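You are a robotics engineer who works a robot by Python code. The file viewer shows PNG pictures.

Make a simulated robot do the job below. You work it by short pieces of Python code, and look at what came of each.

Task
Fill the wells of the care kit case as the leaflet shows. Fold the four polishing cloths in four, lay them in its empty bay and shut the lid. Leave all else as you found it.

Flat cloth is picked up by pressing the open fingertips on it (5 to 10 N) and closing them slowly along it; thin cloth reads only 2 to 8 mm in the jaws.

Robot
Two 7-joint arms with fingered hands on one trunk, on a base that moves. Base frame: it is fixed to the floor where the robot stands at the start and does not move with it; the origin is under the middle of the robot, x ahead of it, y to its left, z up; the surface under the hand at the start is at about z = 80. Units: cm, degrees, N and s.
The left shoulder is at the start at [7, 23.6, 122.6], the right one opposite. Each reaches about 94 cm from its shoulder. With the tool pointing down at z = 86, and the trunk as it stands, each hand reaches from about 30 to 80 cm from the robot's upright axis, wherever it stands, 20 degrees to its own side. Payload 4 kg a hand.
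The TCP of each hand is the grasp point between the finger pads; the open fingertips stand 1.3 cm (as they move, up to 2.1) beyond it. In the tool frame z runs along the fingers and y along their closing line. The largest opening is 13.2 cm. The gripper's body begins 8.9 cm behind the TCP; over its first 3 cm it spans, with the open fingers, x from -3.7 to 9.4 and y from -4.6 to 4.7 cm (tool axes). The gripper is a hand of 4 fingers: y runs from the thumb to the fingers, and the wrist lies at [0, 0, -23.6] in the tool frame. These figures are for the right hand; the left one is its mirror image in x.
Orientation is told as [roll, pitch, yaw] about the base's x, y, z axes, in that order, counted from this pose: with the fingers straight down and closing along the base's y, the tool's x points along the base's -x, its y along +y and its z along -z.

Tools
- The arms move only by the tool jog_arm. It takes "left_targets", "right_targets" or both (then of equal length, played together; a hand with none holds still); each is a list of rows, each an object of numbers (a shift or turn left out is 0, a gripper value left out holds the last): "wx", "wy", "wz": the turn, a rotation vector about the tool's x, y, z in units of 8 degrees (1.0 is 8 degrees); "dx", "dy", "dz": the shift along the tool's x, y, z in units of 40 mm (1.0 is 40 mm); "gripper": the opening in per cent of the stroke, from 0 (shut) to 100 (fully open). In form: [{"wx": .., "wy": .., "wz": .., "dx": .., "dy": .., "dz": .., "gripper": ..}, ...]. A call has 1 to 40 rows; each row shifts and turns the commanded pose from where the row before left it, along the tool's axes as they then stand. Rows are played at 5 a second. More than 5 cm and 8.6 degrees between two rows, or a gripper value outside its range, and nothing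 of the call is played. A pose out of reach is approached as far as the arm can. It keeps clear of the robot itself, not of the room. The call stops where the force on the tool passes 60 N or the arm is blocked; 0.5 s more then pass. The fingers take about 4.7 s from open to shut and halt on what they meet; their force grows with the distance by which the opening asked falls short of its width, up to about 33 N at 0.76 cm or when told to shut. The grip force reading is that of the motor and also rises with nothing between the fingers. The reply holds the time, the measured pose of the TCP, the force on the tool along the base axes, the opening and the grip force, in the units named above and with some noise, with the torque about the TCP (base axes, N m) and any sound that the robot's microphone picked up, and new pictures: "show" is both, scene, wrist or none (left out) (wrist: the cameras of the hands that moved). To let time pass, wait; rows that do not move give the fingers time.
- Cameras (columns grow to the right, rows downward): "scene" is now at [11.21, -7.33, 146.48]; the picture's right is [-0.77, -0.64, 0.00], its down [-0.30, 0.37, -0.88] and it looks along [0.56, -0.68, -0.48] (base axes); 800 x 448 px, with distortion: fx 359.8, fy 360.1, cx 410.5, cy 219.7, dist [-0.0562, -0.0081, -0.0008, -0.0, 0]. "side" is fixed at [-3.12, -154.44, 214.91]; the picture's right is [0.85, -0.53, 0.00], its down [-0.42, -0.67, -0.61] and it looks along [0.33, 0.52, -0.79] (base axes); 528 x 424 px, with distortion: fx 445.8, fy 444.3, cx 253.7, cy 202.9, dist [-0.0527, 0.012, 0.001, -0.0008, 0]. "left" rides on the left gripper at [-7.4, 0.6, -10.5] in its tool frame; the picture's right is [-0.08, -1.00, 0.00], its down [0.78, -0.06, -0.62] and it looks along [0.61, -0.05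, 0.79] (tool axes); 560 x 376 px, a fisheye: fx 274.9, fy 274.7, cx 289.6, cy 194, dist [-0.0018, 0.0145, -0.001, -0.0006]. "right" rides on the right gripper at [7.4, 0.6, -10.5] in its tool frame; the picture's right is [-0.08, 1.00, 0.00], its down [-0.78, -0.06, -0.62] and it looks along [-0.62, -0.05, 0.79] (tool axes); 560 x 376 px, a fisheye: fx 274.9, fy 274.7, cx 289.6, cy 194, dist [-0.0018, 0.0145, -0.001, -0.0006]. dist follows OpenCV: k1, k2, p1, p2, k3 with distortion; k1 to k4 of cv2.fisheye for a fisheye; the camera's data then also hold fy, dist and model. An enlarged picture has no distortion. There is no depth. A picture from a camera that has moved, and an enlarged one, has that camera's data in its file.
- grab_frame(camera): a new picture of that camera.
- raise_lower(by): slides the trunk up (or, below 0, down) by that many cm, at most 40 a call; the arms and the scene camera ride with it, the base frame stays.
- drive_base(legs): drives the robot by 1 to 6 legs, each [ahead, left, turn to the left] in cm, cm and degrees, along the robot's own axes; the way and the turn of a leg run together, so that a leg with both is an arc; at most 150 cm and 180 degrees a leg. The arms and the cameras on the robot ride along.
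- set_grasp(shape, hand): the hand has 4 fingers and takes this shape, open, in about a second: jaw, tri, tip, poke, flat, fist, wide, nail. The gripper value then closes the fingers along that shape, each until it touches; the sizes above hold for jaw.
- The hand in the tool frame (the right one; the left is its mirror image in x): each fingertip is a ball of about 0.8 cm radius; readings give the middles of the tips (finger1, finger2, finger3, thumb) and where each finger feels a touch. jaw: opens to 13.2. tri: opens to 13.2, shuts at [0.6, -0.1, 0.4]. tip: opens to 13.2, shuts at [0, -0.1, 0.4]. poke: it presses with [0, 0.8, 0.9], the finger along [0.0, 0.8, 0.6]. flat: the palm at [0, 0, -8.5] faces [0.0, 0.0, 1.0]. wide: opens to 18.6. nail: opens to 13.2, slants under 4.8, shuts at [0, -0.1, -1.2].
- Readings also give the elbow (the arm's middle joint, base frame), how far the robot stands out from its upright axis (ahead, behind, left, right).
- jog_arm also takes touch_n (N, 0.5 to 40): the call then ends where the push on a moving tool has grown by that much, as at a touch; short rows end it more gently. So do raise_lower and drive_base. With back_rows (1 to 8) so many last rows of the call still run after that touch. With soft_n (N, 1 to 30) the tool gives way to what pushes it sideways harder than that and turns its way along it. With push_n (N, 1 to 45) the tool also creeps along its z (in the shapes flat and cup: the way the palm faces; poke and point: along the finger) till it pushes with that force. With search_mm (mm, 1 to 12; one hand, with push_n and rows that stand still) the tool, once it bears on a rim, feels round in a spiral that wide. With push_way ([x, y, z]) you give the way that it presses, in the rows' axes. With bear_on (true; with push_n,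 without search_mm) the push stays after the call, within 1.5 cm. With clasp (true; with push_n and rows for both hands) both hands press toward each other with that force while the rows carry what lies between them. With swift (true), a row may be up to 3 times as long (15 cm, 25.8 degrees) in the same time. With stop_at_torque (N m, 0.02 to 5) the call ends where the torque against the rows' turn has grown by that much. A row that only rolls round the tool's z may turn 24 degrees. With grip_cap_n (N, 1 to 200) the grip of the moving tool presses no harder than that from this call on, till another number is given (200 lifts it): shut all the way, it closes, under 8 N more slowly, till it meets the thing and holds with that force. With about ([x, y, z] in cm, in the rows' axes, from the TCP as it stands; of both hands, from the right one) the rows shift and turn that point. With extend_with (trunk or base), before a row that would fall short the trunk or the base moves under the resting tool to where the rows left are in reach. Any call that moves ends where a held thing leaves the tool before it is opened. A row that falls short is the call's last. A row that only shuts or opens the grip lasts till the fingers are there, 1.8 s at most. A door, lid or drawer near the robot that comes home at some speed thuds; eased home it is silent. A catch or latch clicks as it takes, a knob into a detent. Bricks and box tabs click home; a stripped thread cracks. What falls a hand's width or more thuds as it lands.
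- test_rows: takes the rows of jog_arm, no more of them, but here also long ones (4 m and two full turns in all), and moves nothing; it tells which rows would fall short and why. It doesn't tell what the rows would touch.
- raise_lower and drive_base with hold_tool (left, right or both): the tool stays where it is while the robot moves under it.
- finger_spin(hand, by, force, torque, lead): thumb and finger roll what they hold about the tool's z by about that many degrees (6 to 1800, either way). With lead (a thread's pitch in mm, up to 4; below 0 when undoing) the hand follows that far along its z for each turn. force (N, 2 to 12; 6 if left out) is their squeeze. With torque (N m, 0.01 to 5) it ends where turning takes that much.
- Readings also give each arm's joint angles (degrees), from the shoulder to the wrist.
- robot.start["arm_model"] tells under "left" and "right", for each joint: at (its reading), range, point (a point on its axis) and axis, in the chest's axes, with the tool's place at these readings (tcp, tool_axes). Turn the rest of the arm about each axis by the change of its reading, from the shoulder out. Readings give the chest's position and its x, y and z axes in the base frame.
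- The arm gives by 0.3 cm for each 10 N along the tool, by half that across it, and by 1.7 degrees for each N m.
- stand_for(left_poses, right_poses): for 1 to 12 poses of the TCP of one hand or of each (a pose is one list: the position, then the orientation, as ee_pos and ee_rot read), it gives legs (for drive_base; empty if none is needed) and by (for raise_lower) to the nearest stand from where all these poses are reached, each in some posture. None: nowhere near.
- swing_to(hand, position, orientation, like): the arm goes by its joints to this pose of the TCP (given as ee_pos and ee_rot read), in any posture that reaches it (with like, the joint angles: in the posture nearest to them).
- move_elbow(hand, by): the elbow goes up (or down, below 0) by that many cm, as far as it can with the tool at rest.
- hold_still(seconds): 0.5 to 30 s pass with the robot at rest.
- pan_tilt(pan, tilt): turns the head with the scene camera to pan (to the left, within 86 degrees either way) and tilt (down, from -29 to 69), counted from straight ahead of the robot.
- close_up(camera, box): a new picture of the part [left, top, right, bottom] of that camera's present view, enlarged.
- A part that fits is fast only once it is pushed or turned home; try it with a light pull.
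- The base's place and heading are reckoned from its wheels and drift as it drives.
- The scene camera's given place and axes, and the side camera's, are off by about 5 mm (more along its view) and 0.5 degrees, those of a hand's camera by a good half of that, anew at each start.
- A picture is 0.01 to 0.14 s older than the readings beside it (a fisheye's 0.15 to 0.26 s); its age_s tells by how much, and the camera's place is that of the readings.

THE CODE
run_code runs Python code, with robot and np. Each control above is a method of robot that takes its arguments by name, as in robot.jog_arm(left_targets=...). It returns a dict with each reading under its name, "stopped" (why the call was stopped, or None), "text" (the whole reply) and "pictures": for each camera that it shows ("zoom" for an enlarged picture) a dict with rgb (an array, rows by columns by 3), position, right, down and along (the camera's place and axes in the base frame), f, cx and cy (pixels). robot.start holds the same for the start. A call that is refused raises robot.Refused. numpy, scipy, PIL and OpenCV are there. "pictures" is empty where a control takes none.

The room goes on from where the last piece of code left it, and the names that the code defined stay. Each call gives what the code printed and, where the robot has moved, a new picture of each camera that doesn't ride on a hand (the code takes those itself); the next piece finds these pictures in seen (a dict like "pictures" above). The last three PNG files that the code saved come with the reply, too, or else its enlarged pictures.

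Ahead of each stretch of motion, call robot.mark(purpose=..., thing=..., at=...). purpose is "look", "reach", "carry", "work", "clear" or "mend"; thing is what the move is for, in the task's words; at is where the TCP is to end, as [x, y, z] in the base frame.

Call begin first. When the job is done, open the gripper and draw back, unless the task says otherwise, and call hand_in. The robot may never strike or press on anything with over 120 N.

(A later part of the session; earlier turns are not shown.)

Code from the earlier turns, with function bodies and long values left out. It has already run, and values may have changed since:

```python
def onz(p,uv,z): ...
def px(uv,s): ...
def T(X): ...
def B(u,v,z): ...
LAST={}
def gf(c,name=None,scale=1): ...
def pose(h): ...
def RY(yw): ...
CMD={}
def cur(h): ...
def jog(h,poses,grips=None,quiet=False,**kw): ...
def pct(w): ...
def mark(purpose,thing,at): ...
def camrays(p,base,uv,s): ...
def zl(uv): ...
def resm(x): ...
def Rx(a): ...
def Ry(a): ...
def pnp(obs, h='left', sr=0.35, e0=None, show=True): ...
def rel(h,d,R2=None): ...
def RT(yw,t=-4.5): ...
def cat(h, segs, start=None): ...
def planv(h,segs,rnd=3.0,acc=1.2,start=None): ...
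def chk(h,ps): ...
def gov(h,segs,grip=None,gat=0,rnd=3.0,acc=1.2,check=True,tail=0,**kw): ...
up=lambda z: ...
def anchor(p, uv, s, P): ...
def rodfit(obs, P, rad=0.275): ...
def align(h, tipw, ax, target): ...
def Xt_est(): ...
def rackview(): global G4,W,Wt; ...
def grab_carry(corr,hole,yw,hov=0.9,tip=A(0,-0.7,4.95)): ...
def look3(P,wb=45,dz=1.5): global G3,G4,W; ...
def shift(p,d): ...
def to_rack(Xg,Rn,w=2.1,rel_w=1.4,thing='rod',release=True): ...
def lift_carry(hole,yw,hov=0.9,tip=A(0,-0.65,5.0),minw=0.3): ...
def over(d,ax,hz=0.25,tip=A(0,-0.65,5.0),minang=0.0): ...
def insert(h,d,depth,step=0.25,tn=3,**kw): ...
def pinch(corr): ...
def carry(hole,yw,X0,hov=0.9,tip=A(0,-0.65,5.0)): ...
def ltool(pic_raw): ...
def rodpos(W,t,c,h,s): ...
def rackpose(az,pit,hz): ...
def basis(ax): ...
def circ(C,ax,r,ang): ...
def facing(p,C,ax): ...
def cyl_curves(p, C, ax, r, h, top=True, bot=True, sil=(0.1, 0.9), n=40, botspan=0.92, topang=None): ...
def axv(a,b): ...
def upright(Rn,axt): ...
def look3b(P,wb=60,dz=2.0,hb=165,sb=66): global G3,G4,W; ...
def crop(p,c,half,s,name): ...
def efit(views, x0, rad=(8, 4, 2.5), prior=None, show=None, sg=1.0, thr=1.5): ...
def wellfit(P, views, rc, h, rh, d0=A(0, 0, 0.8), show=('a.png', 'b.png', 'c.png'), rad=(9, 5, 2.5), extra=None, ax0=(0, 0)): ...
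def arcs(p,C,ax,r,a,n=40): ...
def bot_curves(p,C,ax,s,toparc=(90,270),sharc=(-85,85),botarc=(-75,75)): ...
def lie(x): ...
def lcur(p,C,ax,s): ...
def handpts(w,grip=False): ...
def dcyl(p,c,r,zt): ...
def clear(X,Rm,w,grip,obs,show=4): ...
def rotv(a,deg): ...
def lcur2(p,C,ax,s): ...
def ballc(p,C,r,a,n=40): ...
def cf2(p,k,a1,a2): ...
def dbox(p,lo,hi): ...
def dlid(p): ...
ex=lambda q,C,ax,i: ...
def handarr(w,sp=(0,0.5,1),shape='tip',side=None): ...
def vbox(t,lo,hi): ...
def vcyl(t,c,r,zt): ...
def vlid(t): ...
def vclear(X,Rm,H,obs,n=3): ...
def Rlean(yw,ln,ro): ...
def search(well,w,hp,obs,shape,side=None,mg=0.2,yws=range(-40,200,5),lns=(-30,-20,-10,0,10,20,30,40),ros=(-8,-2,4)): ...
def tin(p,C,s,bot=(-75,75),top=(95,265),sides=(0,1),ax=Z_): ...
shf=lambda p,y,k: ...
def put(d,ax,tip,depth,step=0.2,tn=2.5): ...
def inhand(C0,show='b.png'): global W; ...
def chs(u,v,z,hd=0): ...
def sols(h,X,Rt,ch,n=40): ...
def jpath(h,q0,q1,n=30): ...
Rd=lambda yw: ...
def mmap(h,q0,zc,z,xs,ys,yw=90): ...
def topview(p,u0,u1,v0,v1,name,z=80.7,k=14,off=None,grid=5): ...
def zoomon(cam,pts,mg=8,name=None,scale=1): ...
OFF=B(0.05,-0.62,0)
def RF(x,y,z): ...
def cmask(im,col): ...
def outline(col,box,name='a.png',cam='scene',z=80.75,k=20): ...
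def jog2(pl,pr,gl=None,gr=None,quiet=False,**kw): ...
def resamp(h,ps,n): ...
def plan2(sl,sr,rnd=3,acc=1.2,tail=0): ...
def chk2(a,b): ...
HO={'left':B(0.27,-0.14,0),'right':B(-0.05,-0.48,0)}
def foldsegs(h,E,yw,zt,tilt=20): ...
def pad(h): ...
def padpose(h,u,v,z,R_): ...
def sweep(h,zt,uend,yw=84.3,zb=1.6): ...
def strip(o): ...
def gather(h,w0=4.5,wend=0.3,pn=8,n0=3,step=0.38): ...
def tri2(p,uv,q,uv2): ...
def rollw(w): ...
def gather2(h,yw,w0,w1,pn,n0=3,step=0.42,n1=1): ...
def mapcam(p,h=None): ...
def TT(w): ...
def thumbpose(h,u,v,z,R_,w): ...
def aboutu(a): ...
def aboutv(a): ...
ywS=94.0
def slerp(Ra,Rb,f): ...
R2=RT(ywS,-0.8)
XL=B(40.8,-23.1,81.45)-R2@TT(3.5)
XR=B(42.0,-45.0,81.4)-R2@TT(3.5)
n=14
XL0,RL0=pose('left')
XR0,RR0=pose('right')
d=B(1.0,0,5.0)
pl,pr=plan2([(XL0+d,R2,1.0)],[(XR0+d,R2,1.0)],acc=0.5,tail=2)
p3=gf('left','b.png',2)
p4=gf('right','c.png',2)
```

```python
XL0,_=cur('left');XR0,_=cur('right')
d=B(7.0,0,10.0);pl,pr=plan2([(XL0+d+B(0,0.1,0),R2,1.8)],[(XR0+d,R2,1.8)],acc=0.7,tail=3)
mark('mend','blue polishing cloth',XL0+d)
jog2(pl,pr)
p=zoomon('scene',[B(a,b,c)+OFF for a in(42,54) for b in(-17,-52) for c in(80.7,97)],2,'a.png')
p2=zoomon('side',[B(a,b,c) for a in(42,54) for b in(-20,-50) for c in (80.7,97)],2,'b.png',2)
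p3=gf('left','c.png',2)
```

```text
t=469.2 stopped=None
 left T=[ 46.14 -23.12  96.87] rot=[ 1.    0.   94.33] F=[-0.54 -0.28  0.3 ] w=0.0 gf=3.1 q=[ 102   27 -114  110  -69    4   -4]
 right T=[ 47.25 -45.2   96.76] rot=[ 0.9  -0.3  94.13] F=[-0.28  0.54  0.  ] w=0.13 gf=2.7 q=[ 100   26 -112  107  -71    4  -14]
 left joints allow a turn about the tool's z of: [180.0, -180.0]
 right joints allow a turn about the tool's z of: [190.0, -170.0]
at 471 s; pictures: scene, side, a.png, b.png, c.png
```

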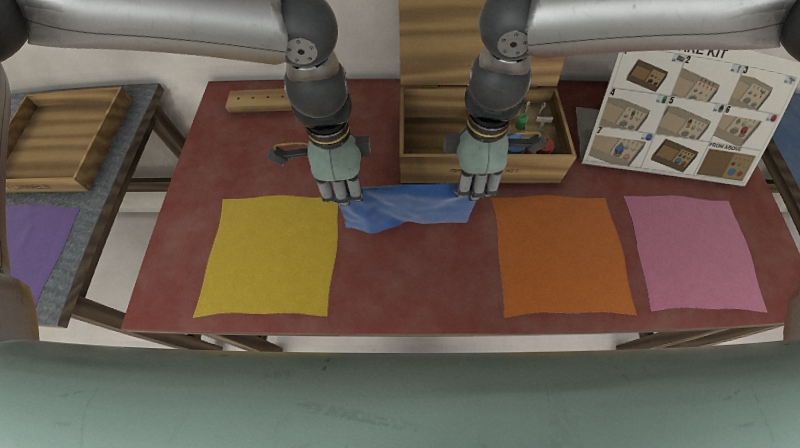

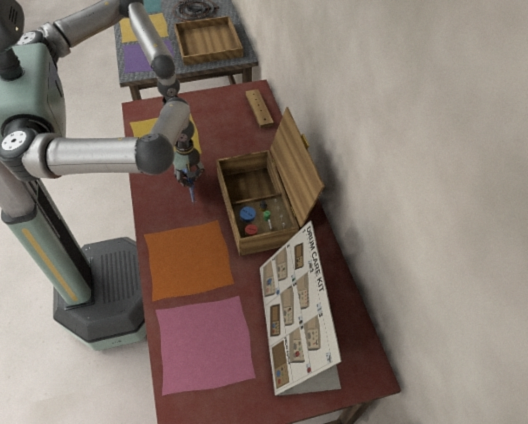

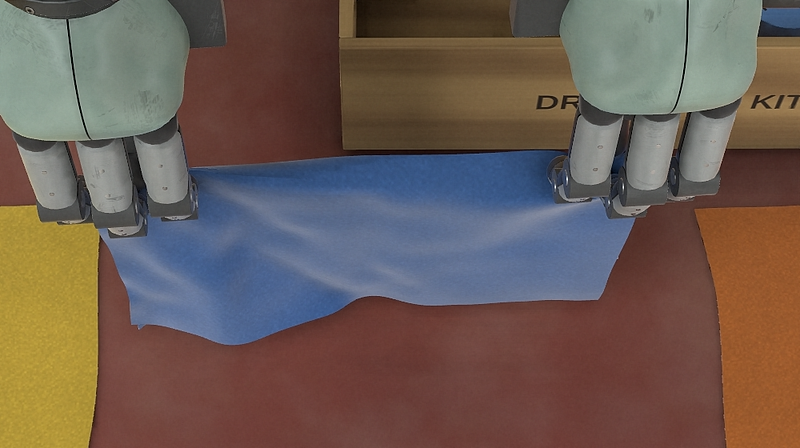

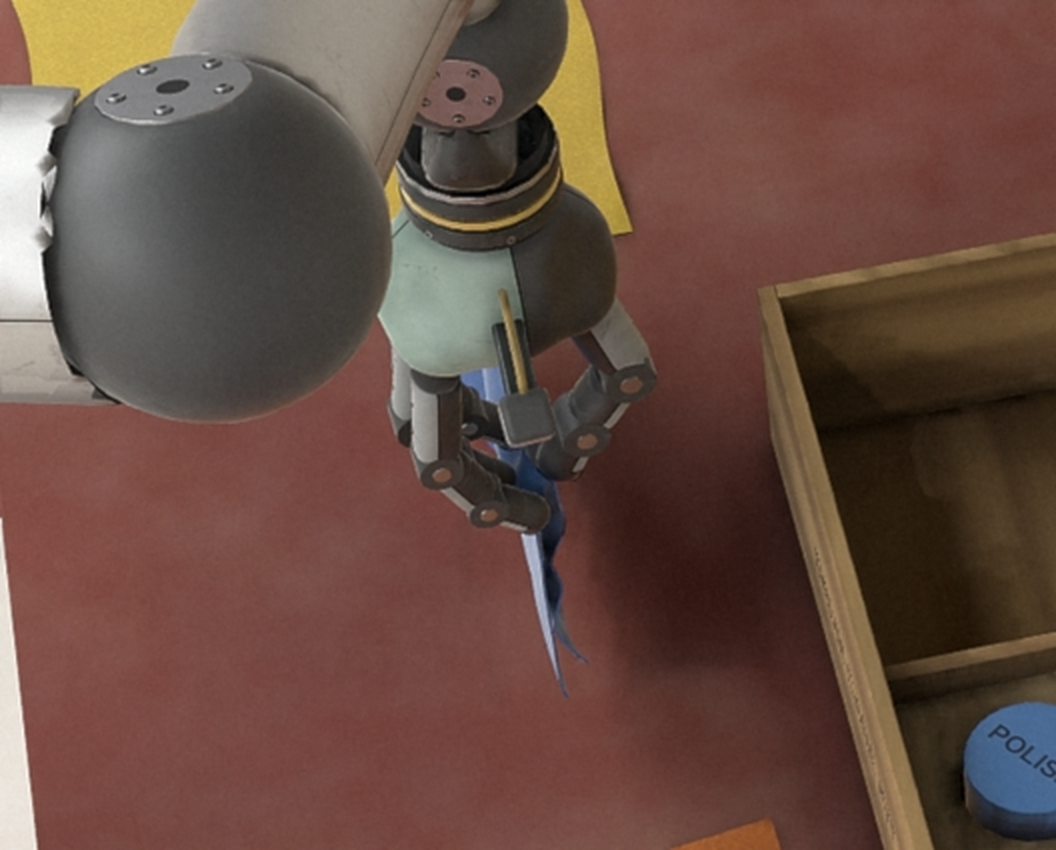

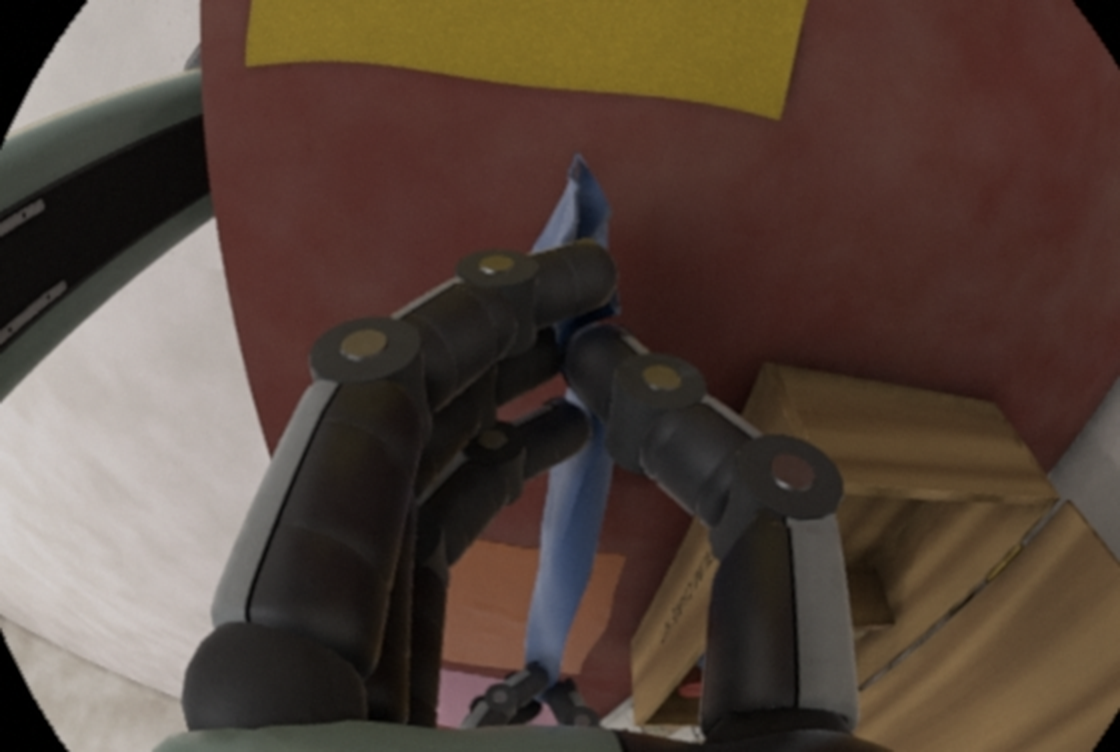

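```python
XL0,_=cur('left');XR0,_=cur('right')
def laysegs(X0):
    o=[]
    for du,z,t,v in((-1.5,93.4,0,1.6),(-7.5,89.2,5,1.6),(-12.6,82.9,12,1.3)):
        P=X0+B(du,0,0);P[2]=z;o.append((P,RT(ywS,t),v))
    return o
pl,pr=plan2(laysegs(XL0),laysegs(XR0),rnd=2,acc=0.6,tail=2);print(chk2(pl,pr))
mark('mend','blue polishing cloth',pl[-1][0])
jog2(pl,pr)
p=zoomon('scene',[B(a,b,80.7)+OFF for a in(28,52) for b in(-17,-52)],2,'a.png')
p3=gf('left','b.png',2);p4=gf('right','c.png',2)
```

```text
True
t=475.9 stopped=None
 left T=[ 33.5  -23.19  82.88] rot=[-12.     0.    94.13] F=[-0.38  0.2   0.5 ] w=0.0 gf=3.0 q=[  83   20 -126  126  -64  -38   17]
 right T=[ 34.71 -45.2   82.77] rot=[-12.1   -0.2   93.83] F=[-0.03  0.41  0.2 ] w=0.13 gf=2.1 q=[  82   23 -124  124  -62  -38    3]
 left joints allow a turn about the tool's z of: [190.0, -160.0]
 right joints allow a turn about the tool's z of: [170.0, -180.0]
at 476 s; pictures: scene, side, a.png, b.png, c.png
```

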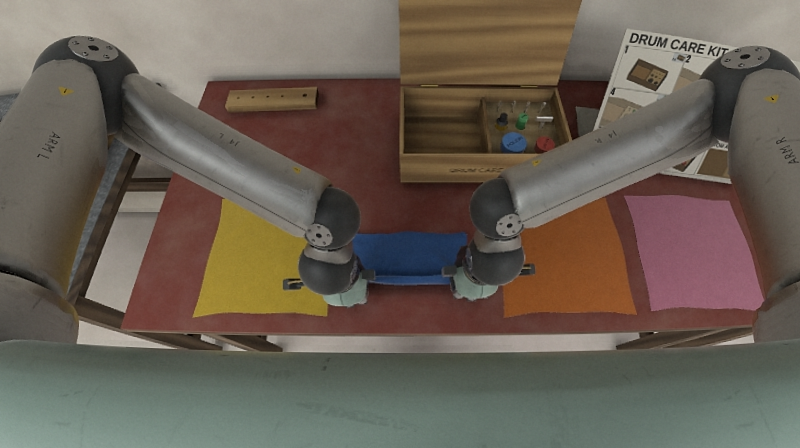

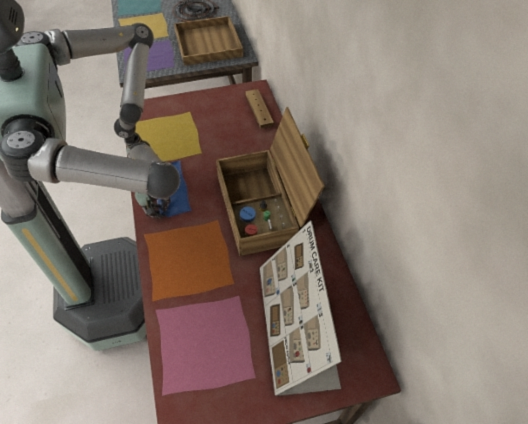

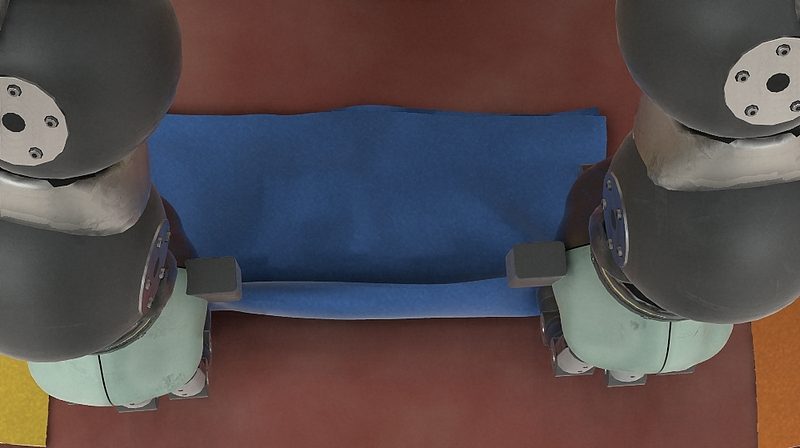

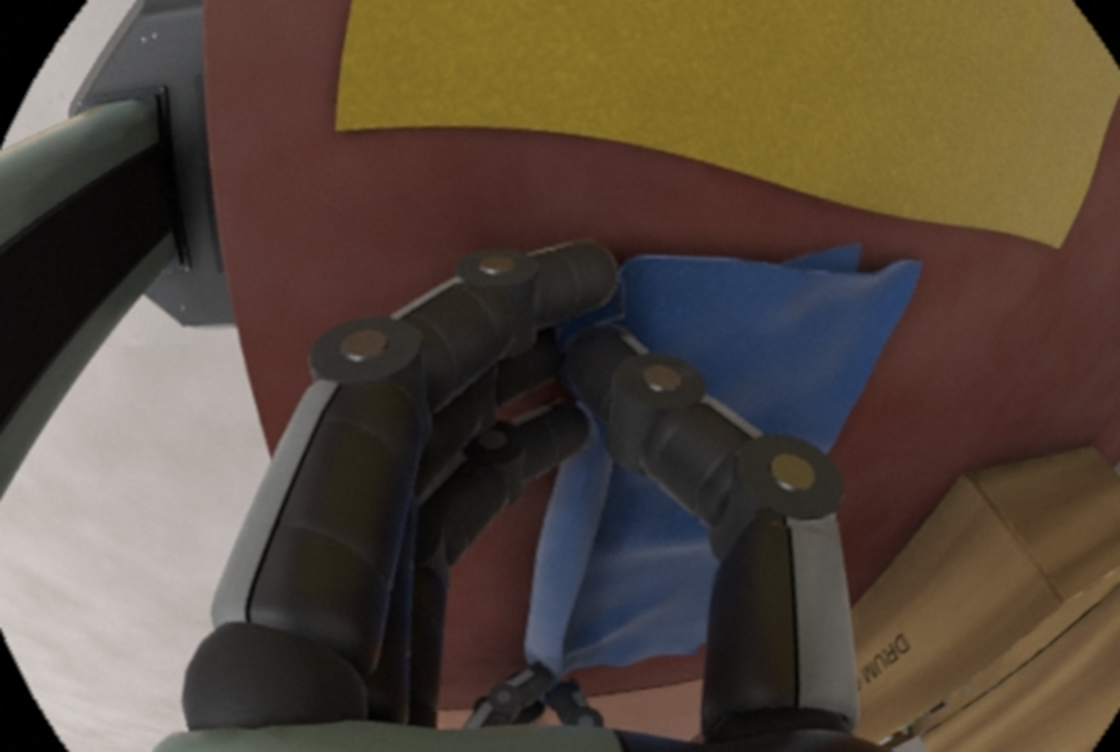

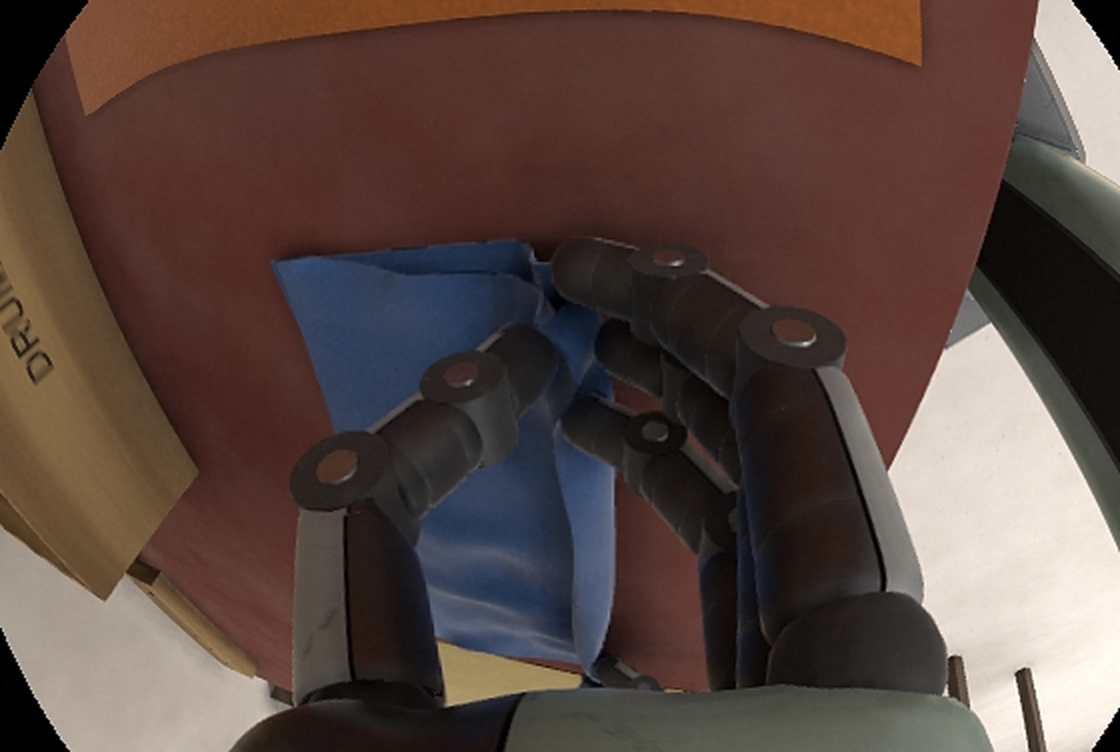

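```python
XL0,RL0=cur('left');XR0,RR0=cur('right')
def relsegs(X0):
    return [(X0+B(-1.8,0,-0.3),RT(ywS,6),0.55),(X0+B(-4.2,0,-0.3),RT(ywS,0),0.9),(X0+B(-4.2,0,9),RT(ywS,0),2.2)]
pl,pr=plan2(relsegs(XL0),relsegs(XR0),rnd=1,acc=0.7,tail=1);print(len(pl),chk2(pl,pr))
pl=[(XL0,RL0)]+pl;pr=[(XR0,RR0)]+pr
mark('clear','blue polishing cloth',pl[-1][0])
jog2(pl,pr,[pct(3.5)]+[None]*(len(pl)-1),grip_cap_n=200)
p=zoomon('scene',[B(a,b,80.7)+OFF for a in(28,52) for b in(-17,-52)],2,'a.png')
p3=gf('left','b.png',2);p4=gf('right','c.png',2)
```

```text
18 True
t=481.5 stopped=None
 left T=[ 29.29 -23.27  91.84] rot=[-0.1  -0.1  94.03] F=[-0.88  0.46  0.4 ] w=3.36 gf=0.1 q=[  94   24 -118  137  -69  -16   23]
 right T=[ 30.45 -45.27  91.82] rot=[ 0.   -0.2  93.73] F=[0.48 0.15 0.1 ] w=3.46 gf=0.1 q=[  93   25 -116  135  -70  -15   12]
 left joints allow a turn about the tool's z of: [190.0, -150.0]
 right joints allow a turn about the tool's z of: [160.0, -180.0]
at 481 s; pictures: scene, side, a.png, b.png, c.png
```

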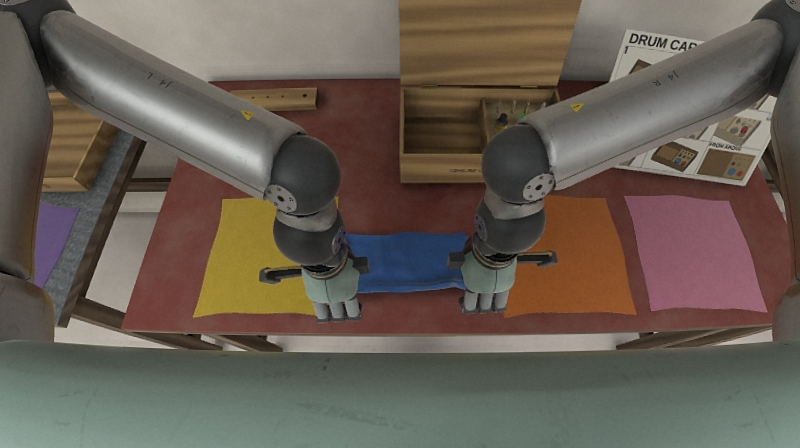

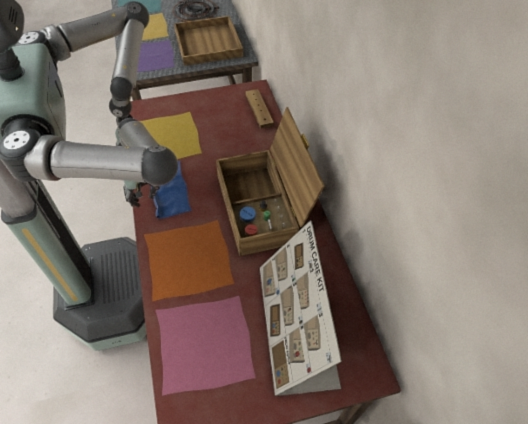

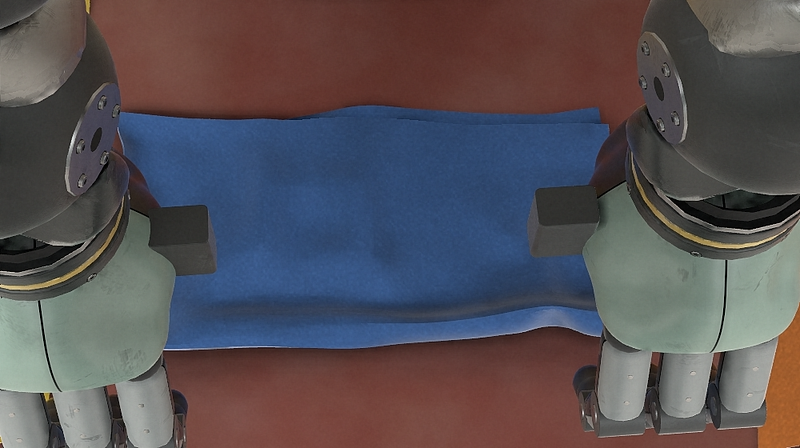

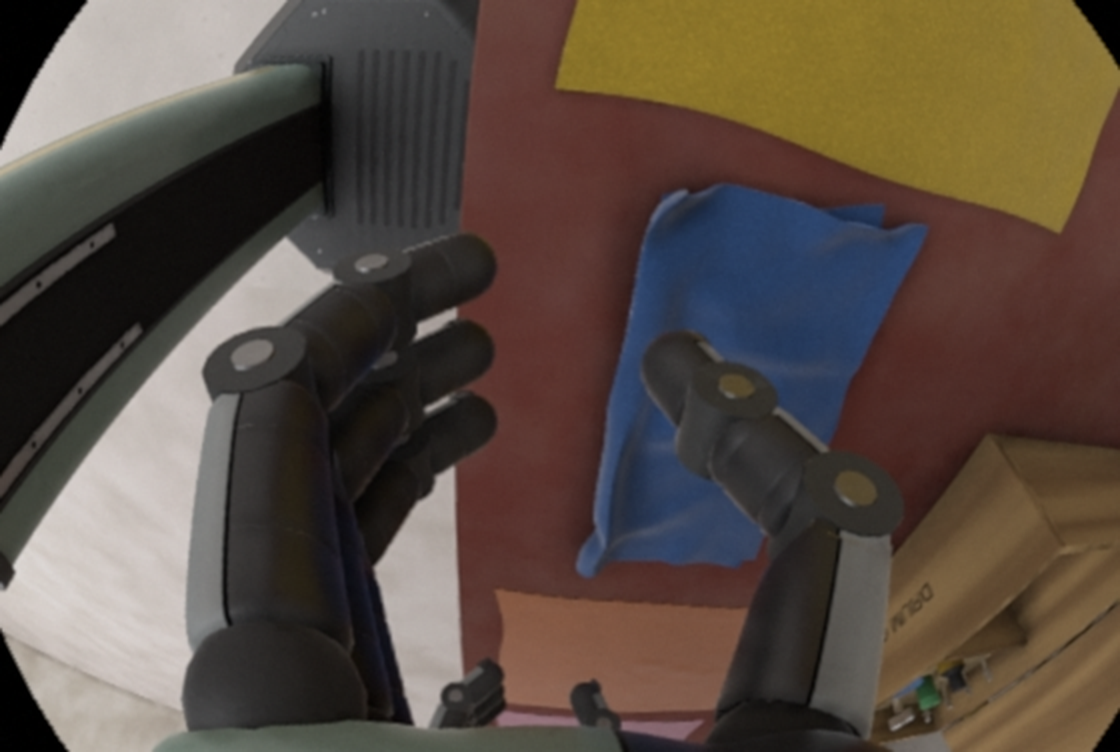

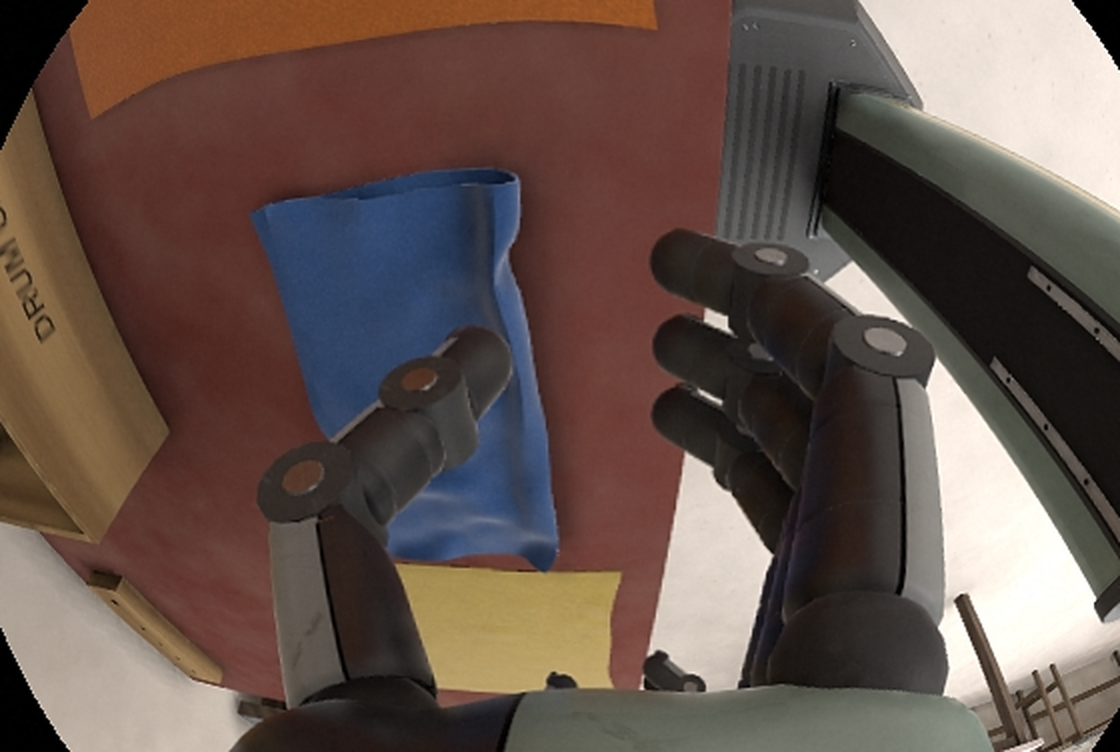

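```python
pl3=mapcam(p3,'left');pr4=mapcam(p4,'right');pc=mapcam(p)
for n,uv in dict(NL=(685,191),L1=(725,184),L2=(790,198),topFL=(928,227),lowFL=(884,206),nearmid=(610,400),farmid=(848,388)).items(): print(n,T(onz(pl3,px(uv,2),81.1)))
for n,uv in dict(NR=(519,178),R1=(430,170),R2=(350,190),FR=(252,213),nearmid=(532,370),farmid=(303,380)).items(): print(n,T(onz(pr4,px(uv,2),81.1)))
for n,uv in dict(topFL=(120,112),topFR=(609,125),lowFR=(598,108),nearmid=(365,347),farmid=(365,120),farlow=(365,105)).items(): print(n,T(onz(pc,uv,81.1)))
```

```text
NL [ 33.43 -20.87  81.1 ]
L1 [ 35.   -20.23  81.1 ]
L2 [ 37.97 -20.18  81.1 ]
topFL [ 45.43 -19.66  81.1 ]
lowFL [ 42.59 -19.36  81.1 ]
nearmid [ 32.39 -32.12  81.1 ]
farmid [ 45.15 -29.42  81.1 ]
NR [ 32.79 -45.73  81.1 ]
R1 [ 36.43 -46.35  81.1 ]
R2 [ 40.13 -45.87  81.1 ]
FR [ 45.38 -45.49  81.1 ]
nearmid [ 32.91 -36.03  81.1 ]
farmid [ 45.6  -35.81  81.1 ]
topFL [ 45.47 -19.55  81.1 ]
topFR [ 44.53 -45.96  81.1 ]
lowFR [ 45.55 -45.45  81.1 ]
nearmid [ 32.38 -32.81  81.1 ]
farmid [ 44.91 -32.82  81.1 ]
farlow [ 45.81 -32.82  81.1 ]
at 481 s; pictures: none, as the robot has not moved
```

```python
h='left';yw=0.0;w0=7.0;R1=RT(yw,rollw(w0));Xg=B(38.75,-32.95,81.95)+OFF+HO[h]
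pl,pr=plan2([(Xg+up(3.0),R1,4.4),(Xg,R1,1.0)],[(RF(40,-24,97),RY(90),2.0)],rnd=1.5);print(len(pl),chk2(pl,pr))
mark('reach','blue polishing cloth',Xg)
jog2(pl,pr,[pct(w0)]+[None]*(len(pl)-1),[pct(4.5)]+[None]*(len(pl)-1))
mark('work','blue polishing cloth',Xg)
gather2(h,yw,w0,3.5,6,n0=4,n1=0)
p=zoomon('scene',[B(a,b,80.7)+OFF for a in(28,52) for b in(-17,-50)],2,'a.png')
p3=gf('left','c.png',2)
```

```text
18 True
t=485.6 stopped=None
 left T=[ 39.15 -33.8   81.82] rot=[1.2  0.1  0.13] F=[-0.69  0.52  0.9 ] w=6.94 gf=0.0 q=[  89    3 -127  100  -55   -7  -84]
 right T=[ 39.2  -58.7   96.85] rot=[ 0.   -0.2  90.23] F=[0.13 0.57 0.  ] w=4.38 gf=0.1 q=[ 104   52 -117  129  -72   -3  -16]
 left joints allow a turn about the tool's z of: [100.0, -270.0]
 right joints allow a turn about the tool's z of: [190.0, -160.0]
t=489.5 stopped=None
 left T=[ 39.2  -33.81  81.74] rot=[1.6  0.   0.13] F=[-0.51  1.62  8.  ] w=3.58 gf=0.1 q=[  89    2 -127  100  -55   -7  -84]
 left joints allow a turn about the tool's z of: [100.0, -270.0]
[[-2.23, 2.68, 0.65], [0.05, 2.68, 0.61], [2.31, 2.77, 0.68], [0.05, -2.51, 0.27]]
at 490 s; pictures: scene, side, a.png, c.png
```

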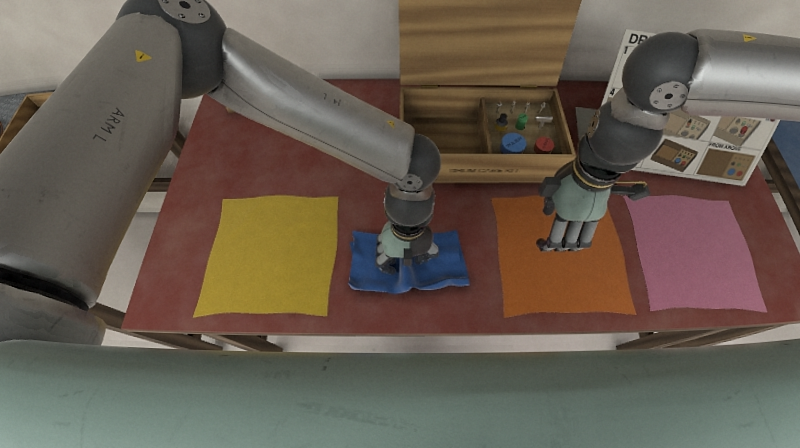

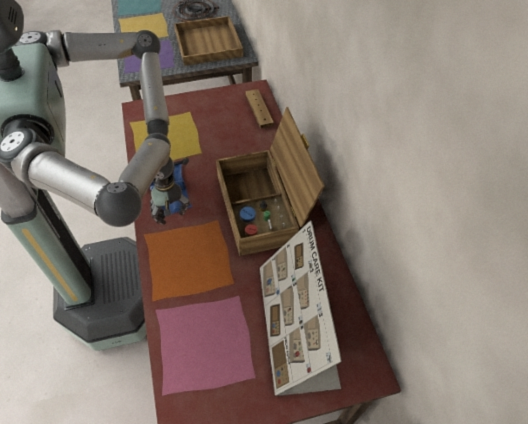

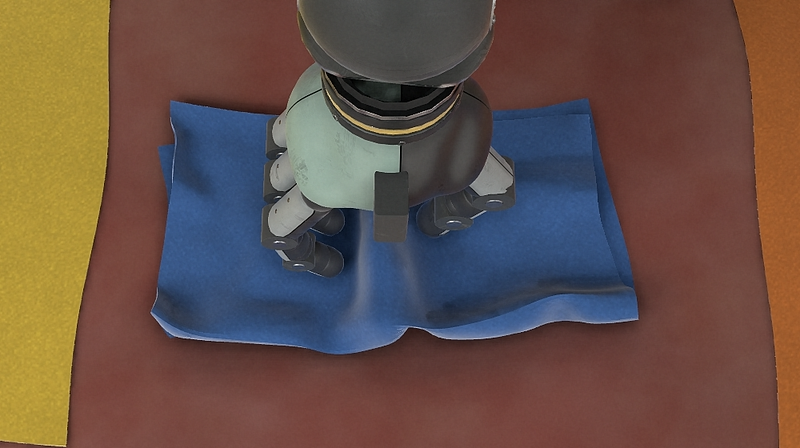

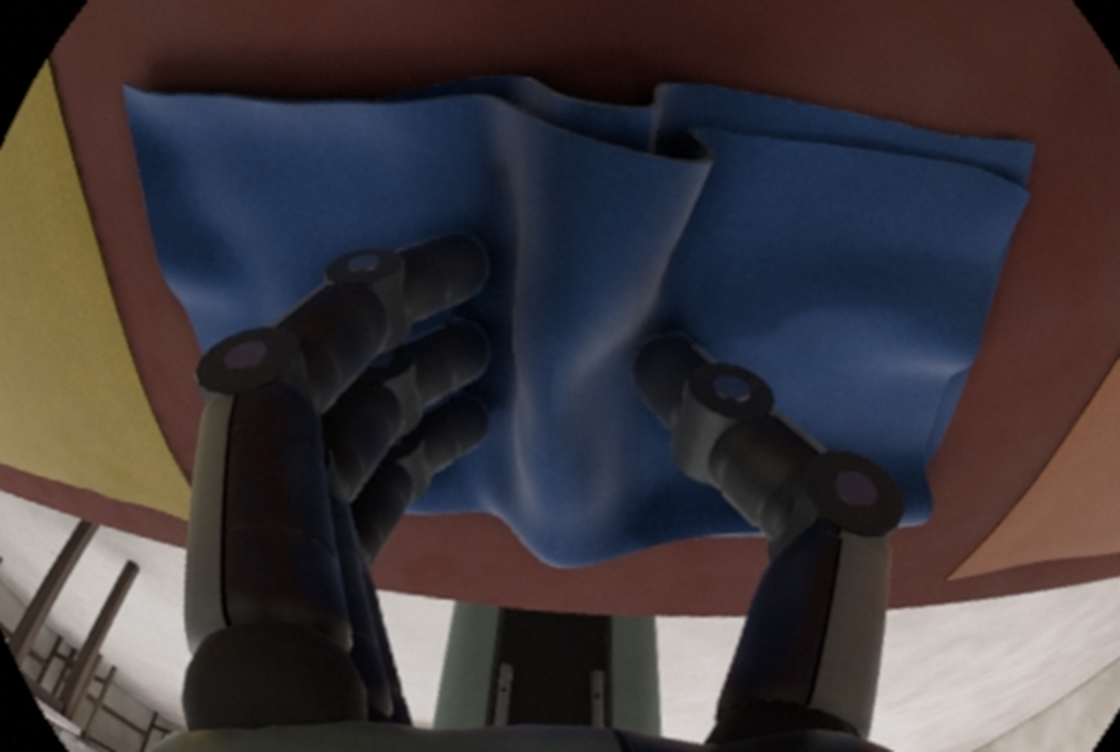

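```python
X,Rm=cur(h);n=10
jog(h,[(X,Rm)]*n,[0]+[None]*(n-1),push_n=3,grip_cap_n=2.5);print(LAST['left_fingertips'])
p3=gf('left','b.png',2)
CMD.clear();X,Rm=pose(h);mark('work','blue polishing cloth',X+up(6.5))
gov(h,[(X+up(6.5),RT(yw,0),1.2)],acc=0.6,tail=2);print(LAST['left_fingertips'])
p=zoomon('scene',[B(a,b,80.7)+OFF for a in(28,52) for b in(-17,-50)],2,'a.png')
p3=gf('left','c.png',2)
```

```text
t=491.8 stopped=None
 left T=[ 39.1  -33.83  81.76] rot=[1.6  0.1  0.13] F=[ 0.15 -0.48  2.8 ] w=2.94 gf=2.6 q=[  89    2 -127  100  -55   -7  -84]
 left joints allow a turn about the tool's z of: [100.0, -270.0]
[[-2.27, 2.09, 0.54], [0.02, 2.19, 0.51], [2.29, 2.29, 0.43], [0.06, -2.22, 0.32]]
t=492.6 stopped=stopped in row 3 (left hand): the held thing left the tool; the commanded pose is now the measured one
 left T=[ 39.14 -33.8   83.43] rot=[1.2  0.2  0.23] F=[-0.41 -0.03  0.6 ] w=2.21 gf=0.0 q=[  90    3 -126  102  -56   -6  -83]
 left joints allow a turn about the tool's z of: [100.0, -260.0]
 stopped in row 3 (left hand): the held thing left the tool; the commanded pose is now the measured one
[[-2.36, 1.97, 0.5], [0.05, 2.08, 0.56], [2.31, 2.12, 0.53], [-0.07, -1.96, 0.4]]
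at 493 s; pictures: scene, side, b.png, a.png, c.png
```

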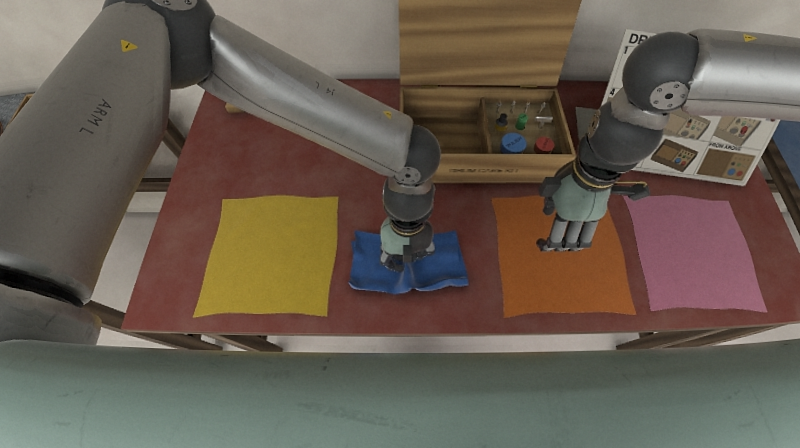

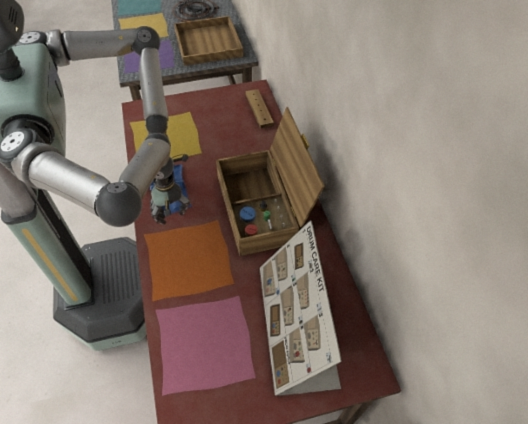

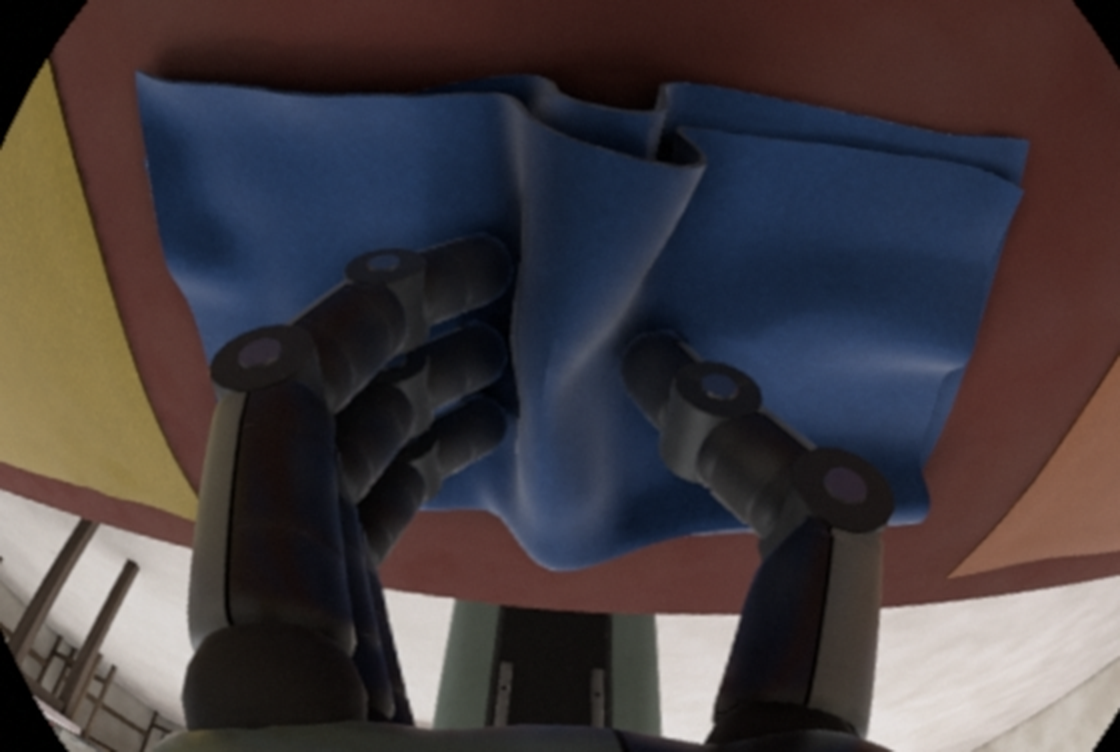

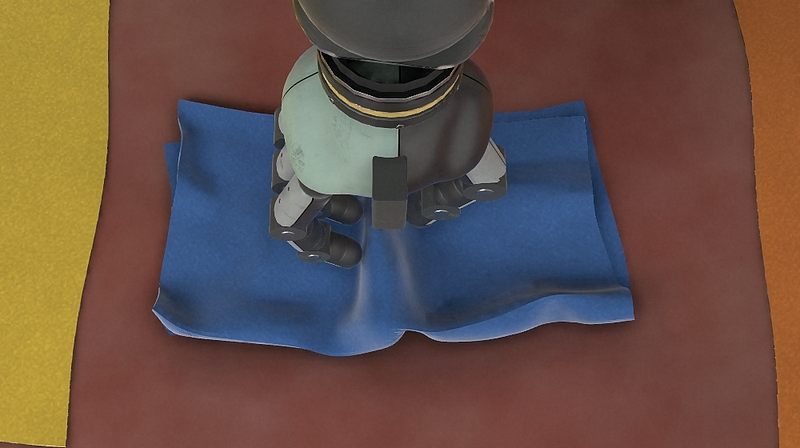

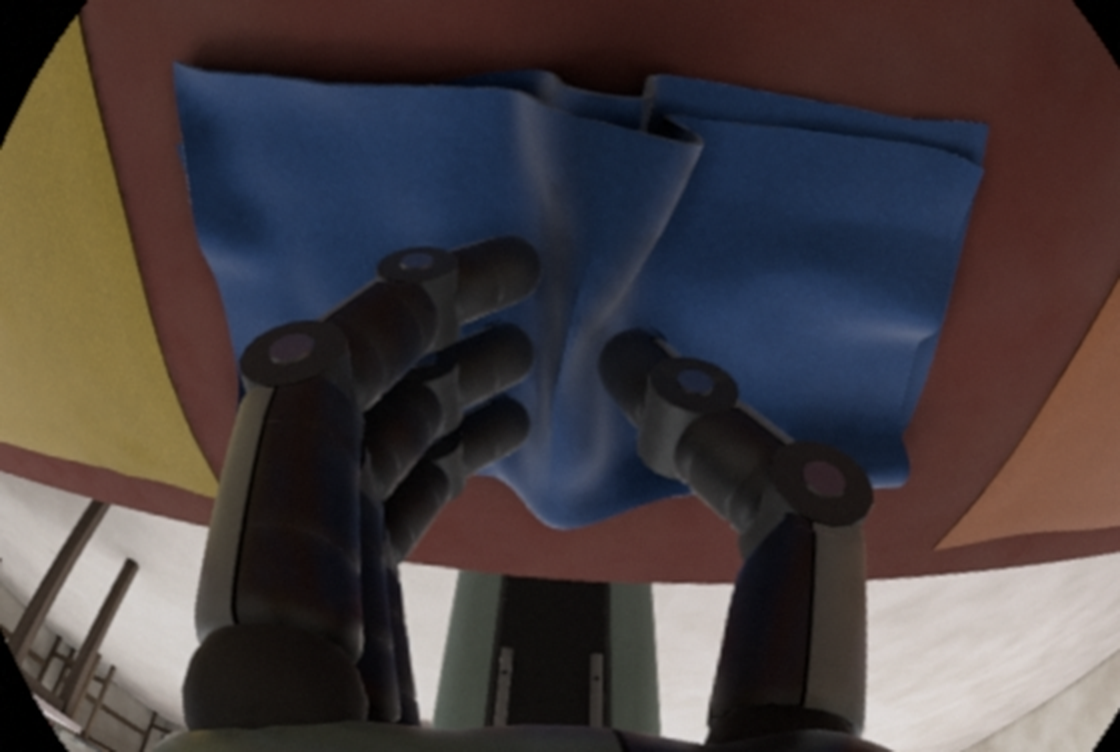

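```python
CMD.clear();X,Rm=pose(h);Xg2=X.copy();Xg2[2]=81.85
mark('mend','blue polishing cloth',Xg2)
R1=RT(yw,rollw(4))
ps=[(X,Rm)]*4+planv(h,[(Xg2,R1,0.8)],acc=0.6)
jog(h,ps,[pct(4.0)]+[None]*(len(ps)-1),grip_cap_n=200)
gather2(h,yw,4.0,1.3,5,n0=3,n1=0)
p=zoomon('scene',[B(a,b,80.7)+OFF for a in(28,52) for b in(-17,-50)],2,'a.png')
p3=gf('left','c.png',2)
```

```text
t=496.0 stopped=None
 left T=[ 39.11 -33.82  81.86] rot=[1.3  0.2  0.13] F=[-0.44  0.39  0.2 ] w=4.0 gf=0.1 q=[  89    3 -127  100  -55   -7  -84]
 left joints allow a turn about the tool's z of: [100.0, -270.0]
t=498.5 stopped=None
 left T=[ 39.19 -33.8   81.69] rot=[ 2.5  -0.3   0.23] F=[-0.94  0.96 10.1 ] w=1.25 gf=0.2 q=[  88    1 -127   99  -56   -7  -83]
 left joints allow a turn about the tool's z of: [100.0, -260.0]
[[-2.35, 1.4, 0.56], [-0.02, 1.41, 0.51], [2.26, 1.36, 0.49], [-0.06, -1.27, 0.2]]
at 498 s; pictures: scene, side, a.png, c.png
```

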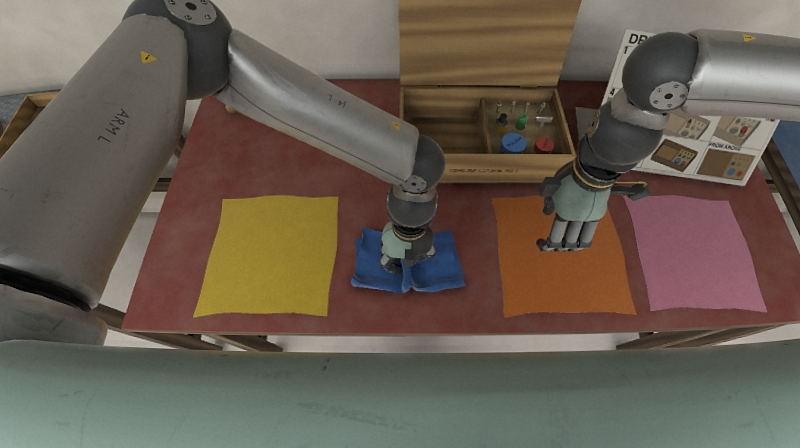

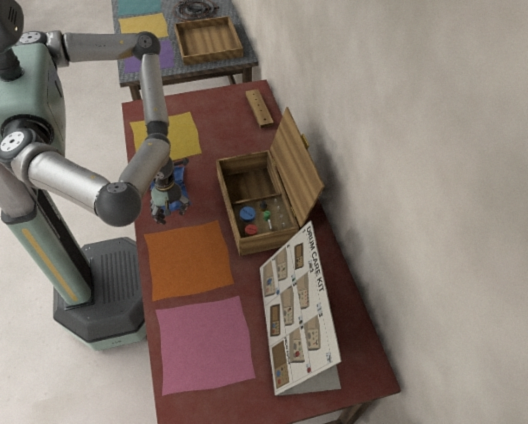

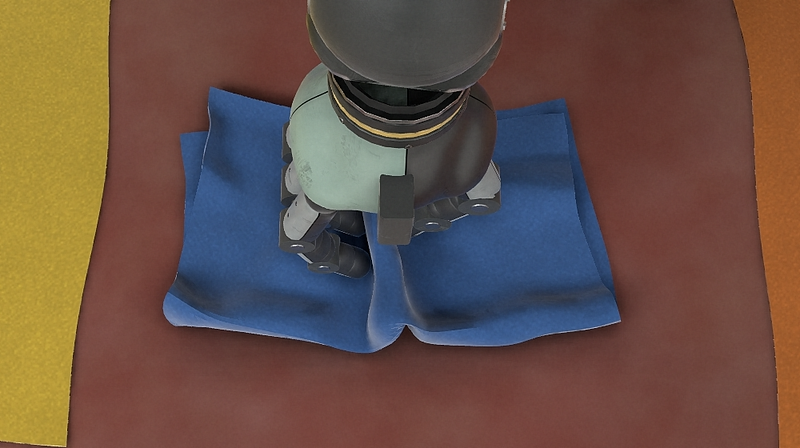

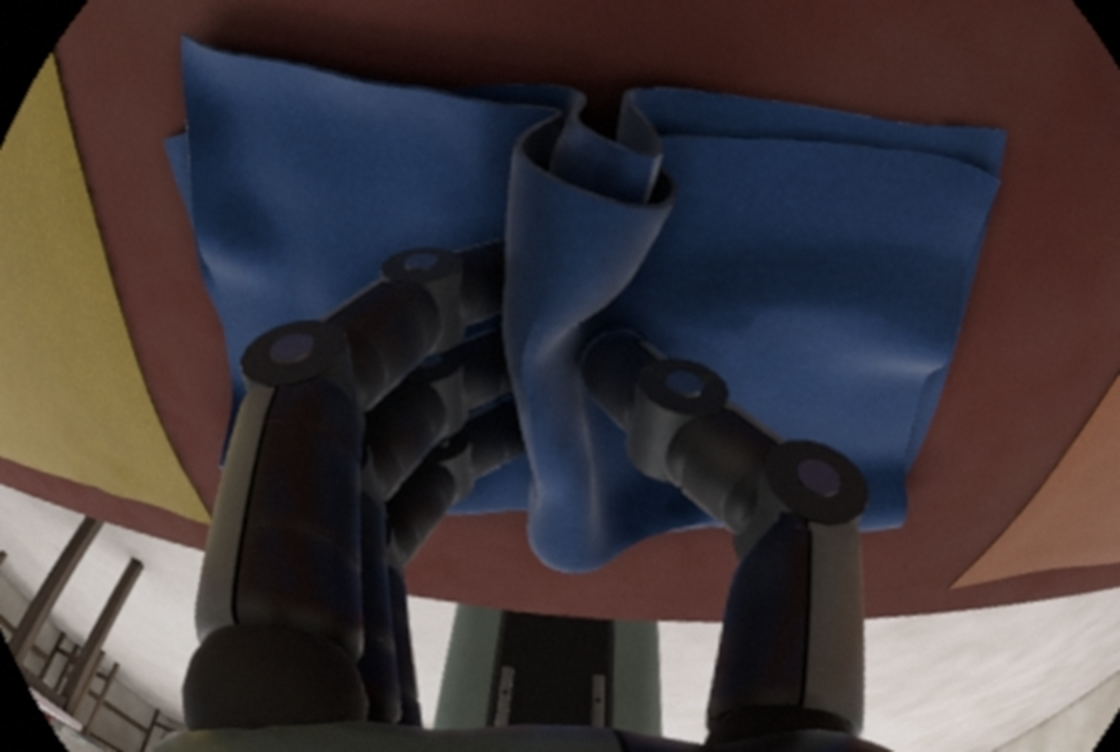

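```python
X,Rm=pose(h);n=8;R1=RT(yw,-1.0)
jog(h,[(X+up(0.55),R1)]*n,[None,0]+[None]*(n-2),grip_cap_n=2.5);print(LAST['left_fingertips'])
p3=gf('left','c.png',2)
```

```text
t=501.2 stopped=None
 left T=[ 39.09 -33.83  81.98] rot=[ 1.3   0.3  -0.37] F=[-0.44  0.07  2.7 ] w=0.0 gf=2.7 q=[  89    3 -126  100  -55   -7  -84]
 left joints allow a turn about the tool's z of: [100.0, -270.0]
[[-2.31, 0.42, 0.5], [0.0, 0.94, 0.76], [2.24, 0.24, 0.39], [-0.06, -1.13, 0.53]]
at 501 s; pictures: scene, side, c.png
```

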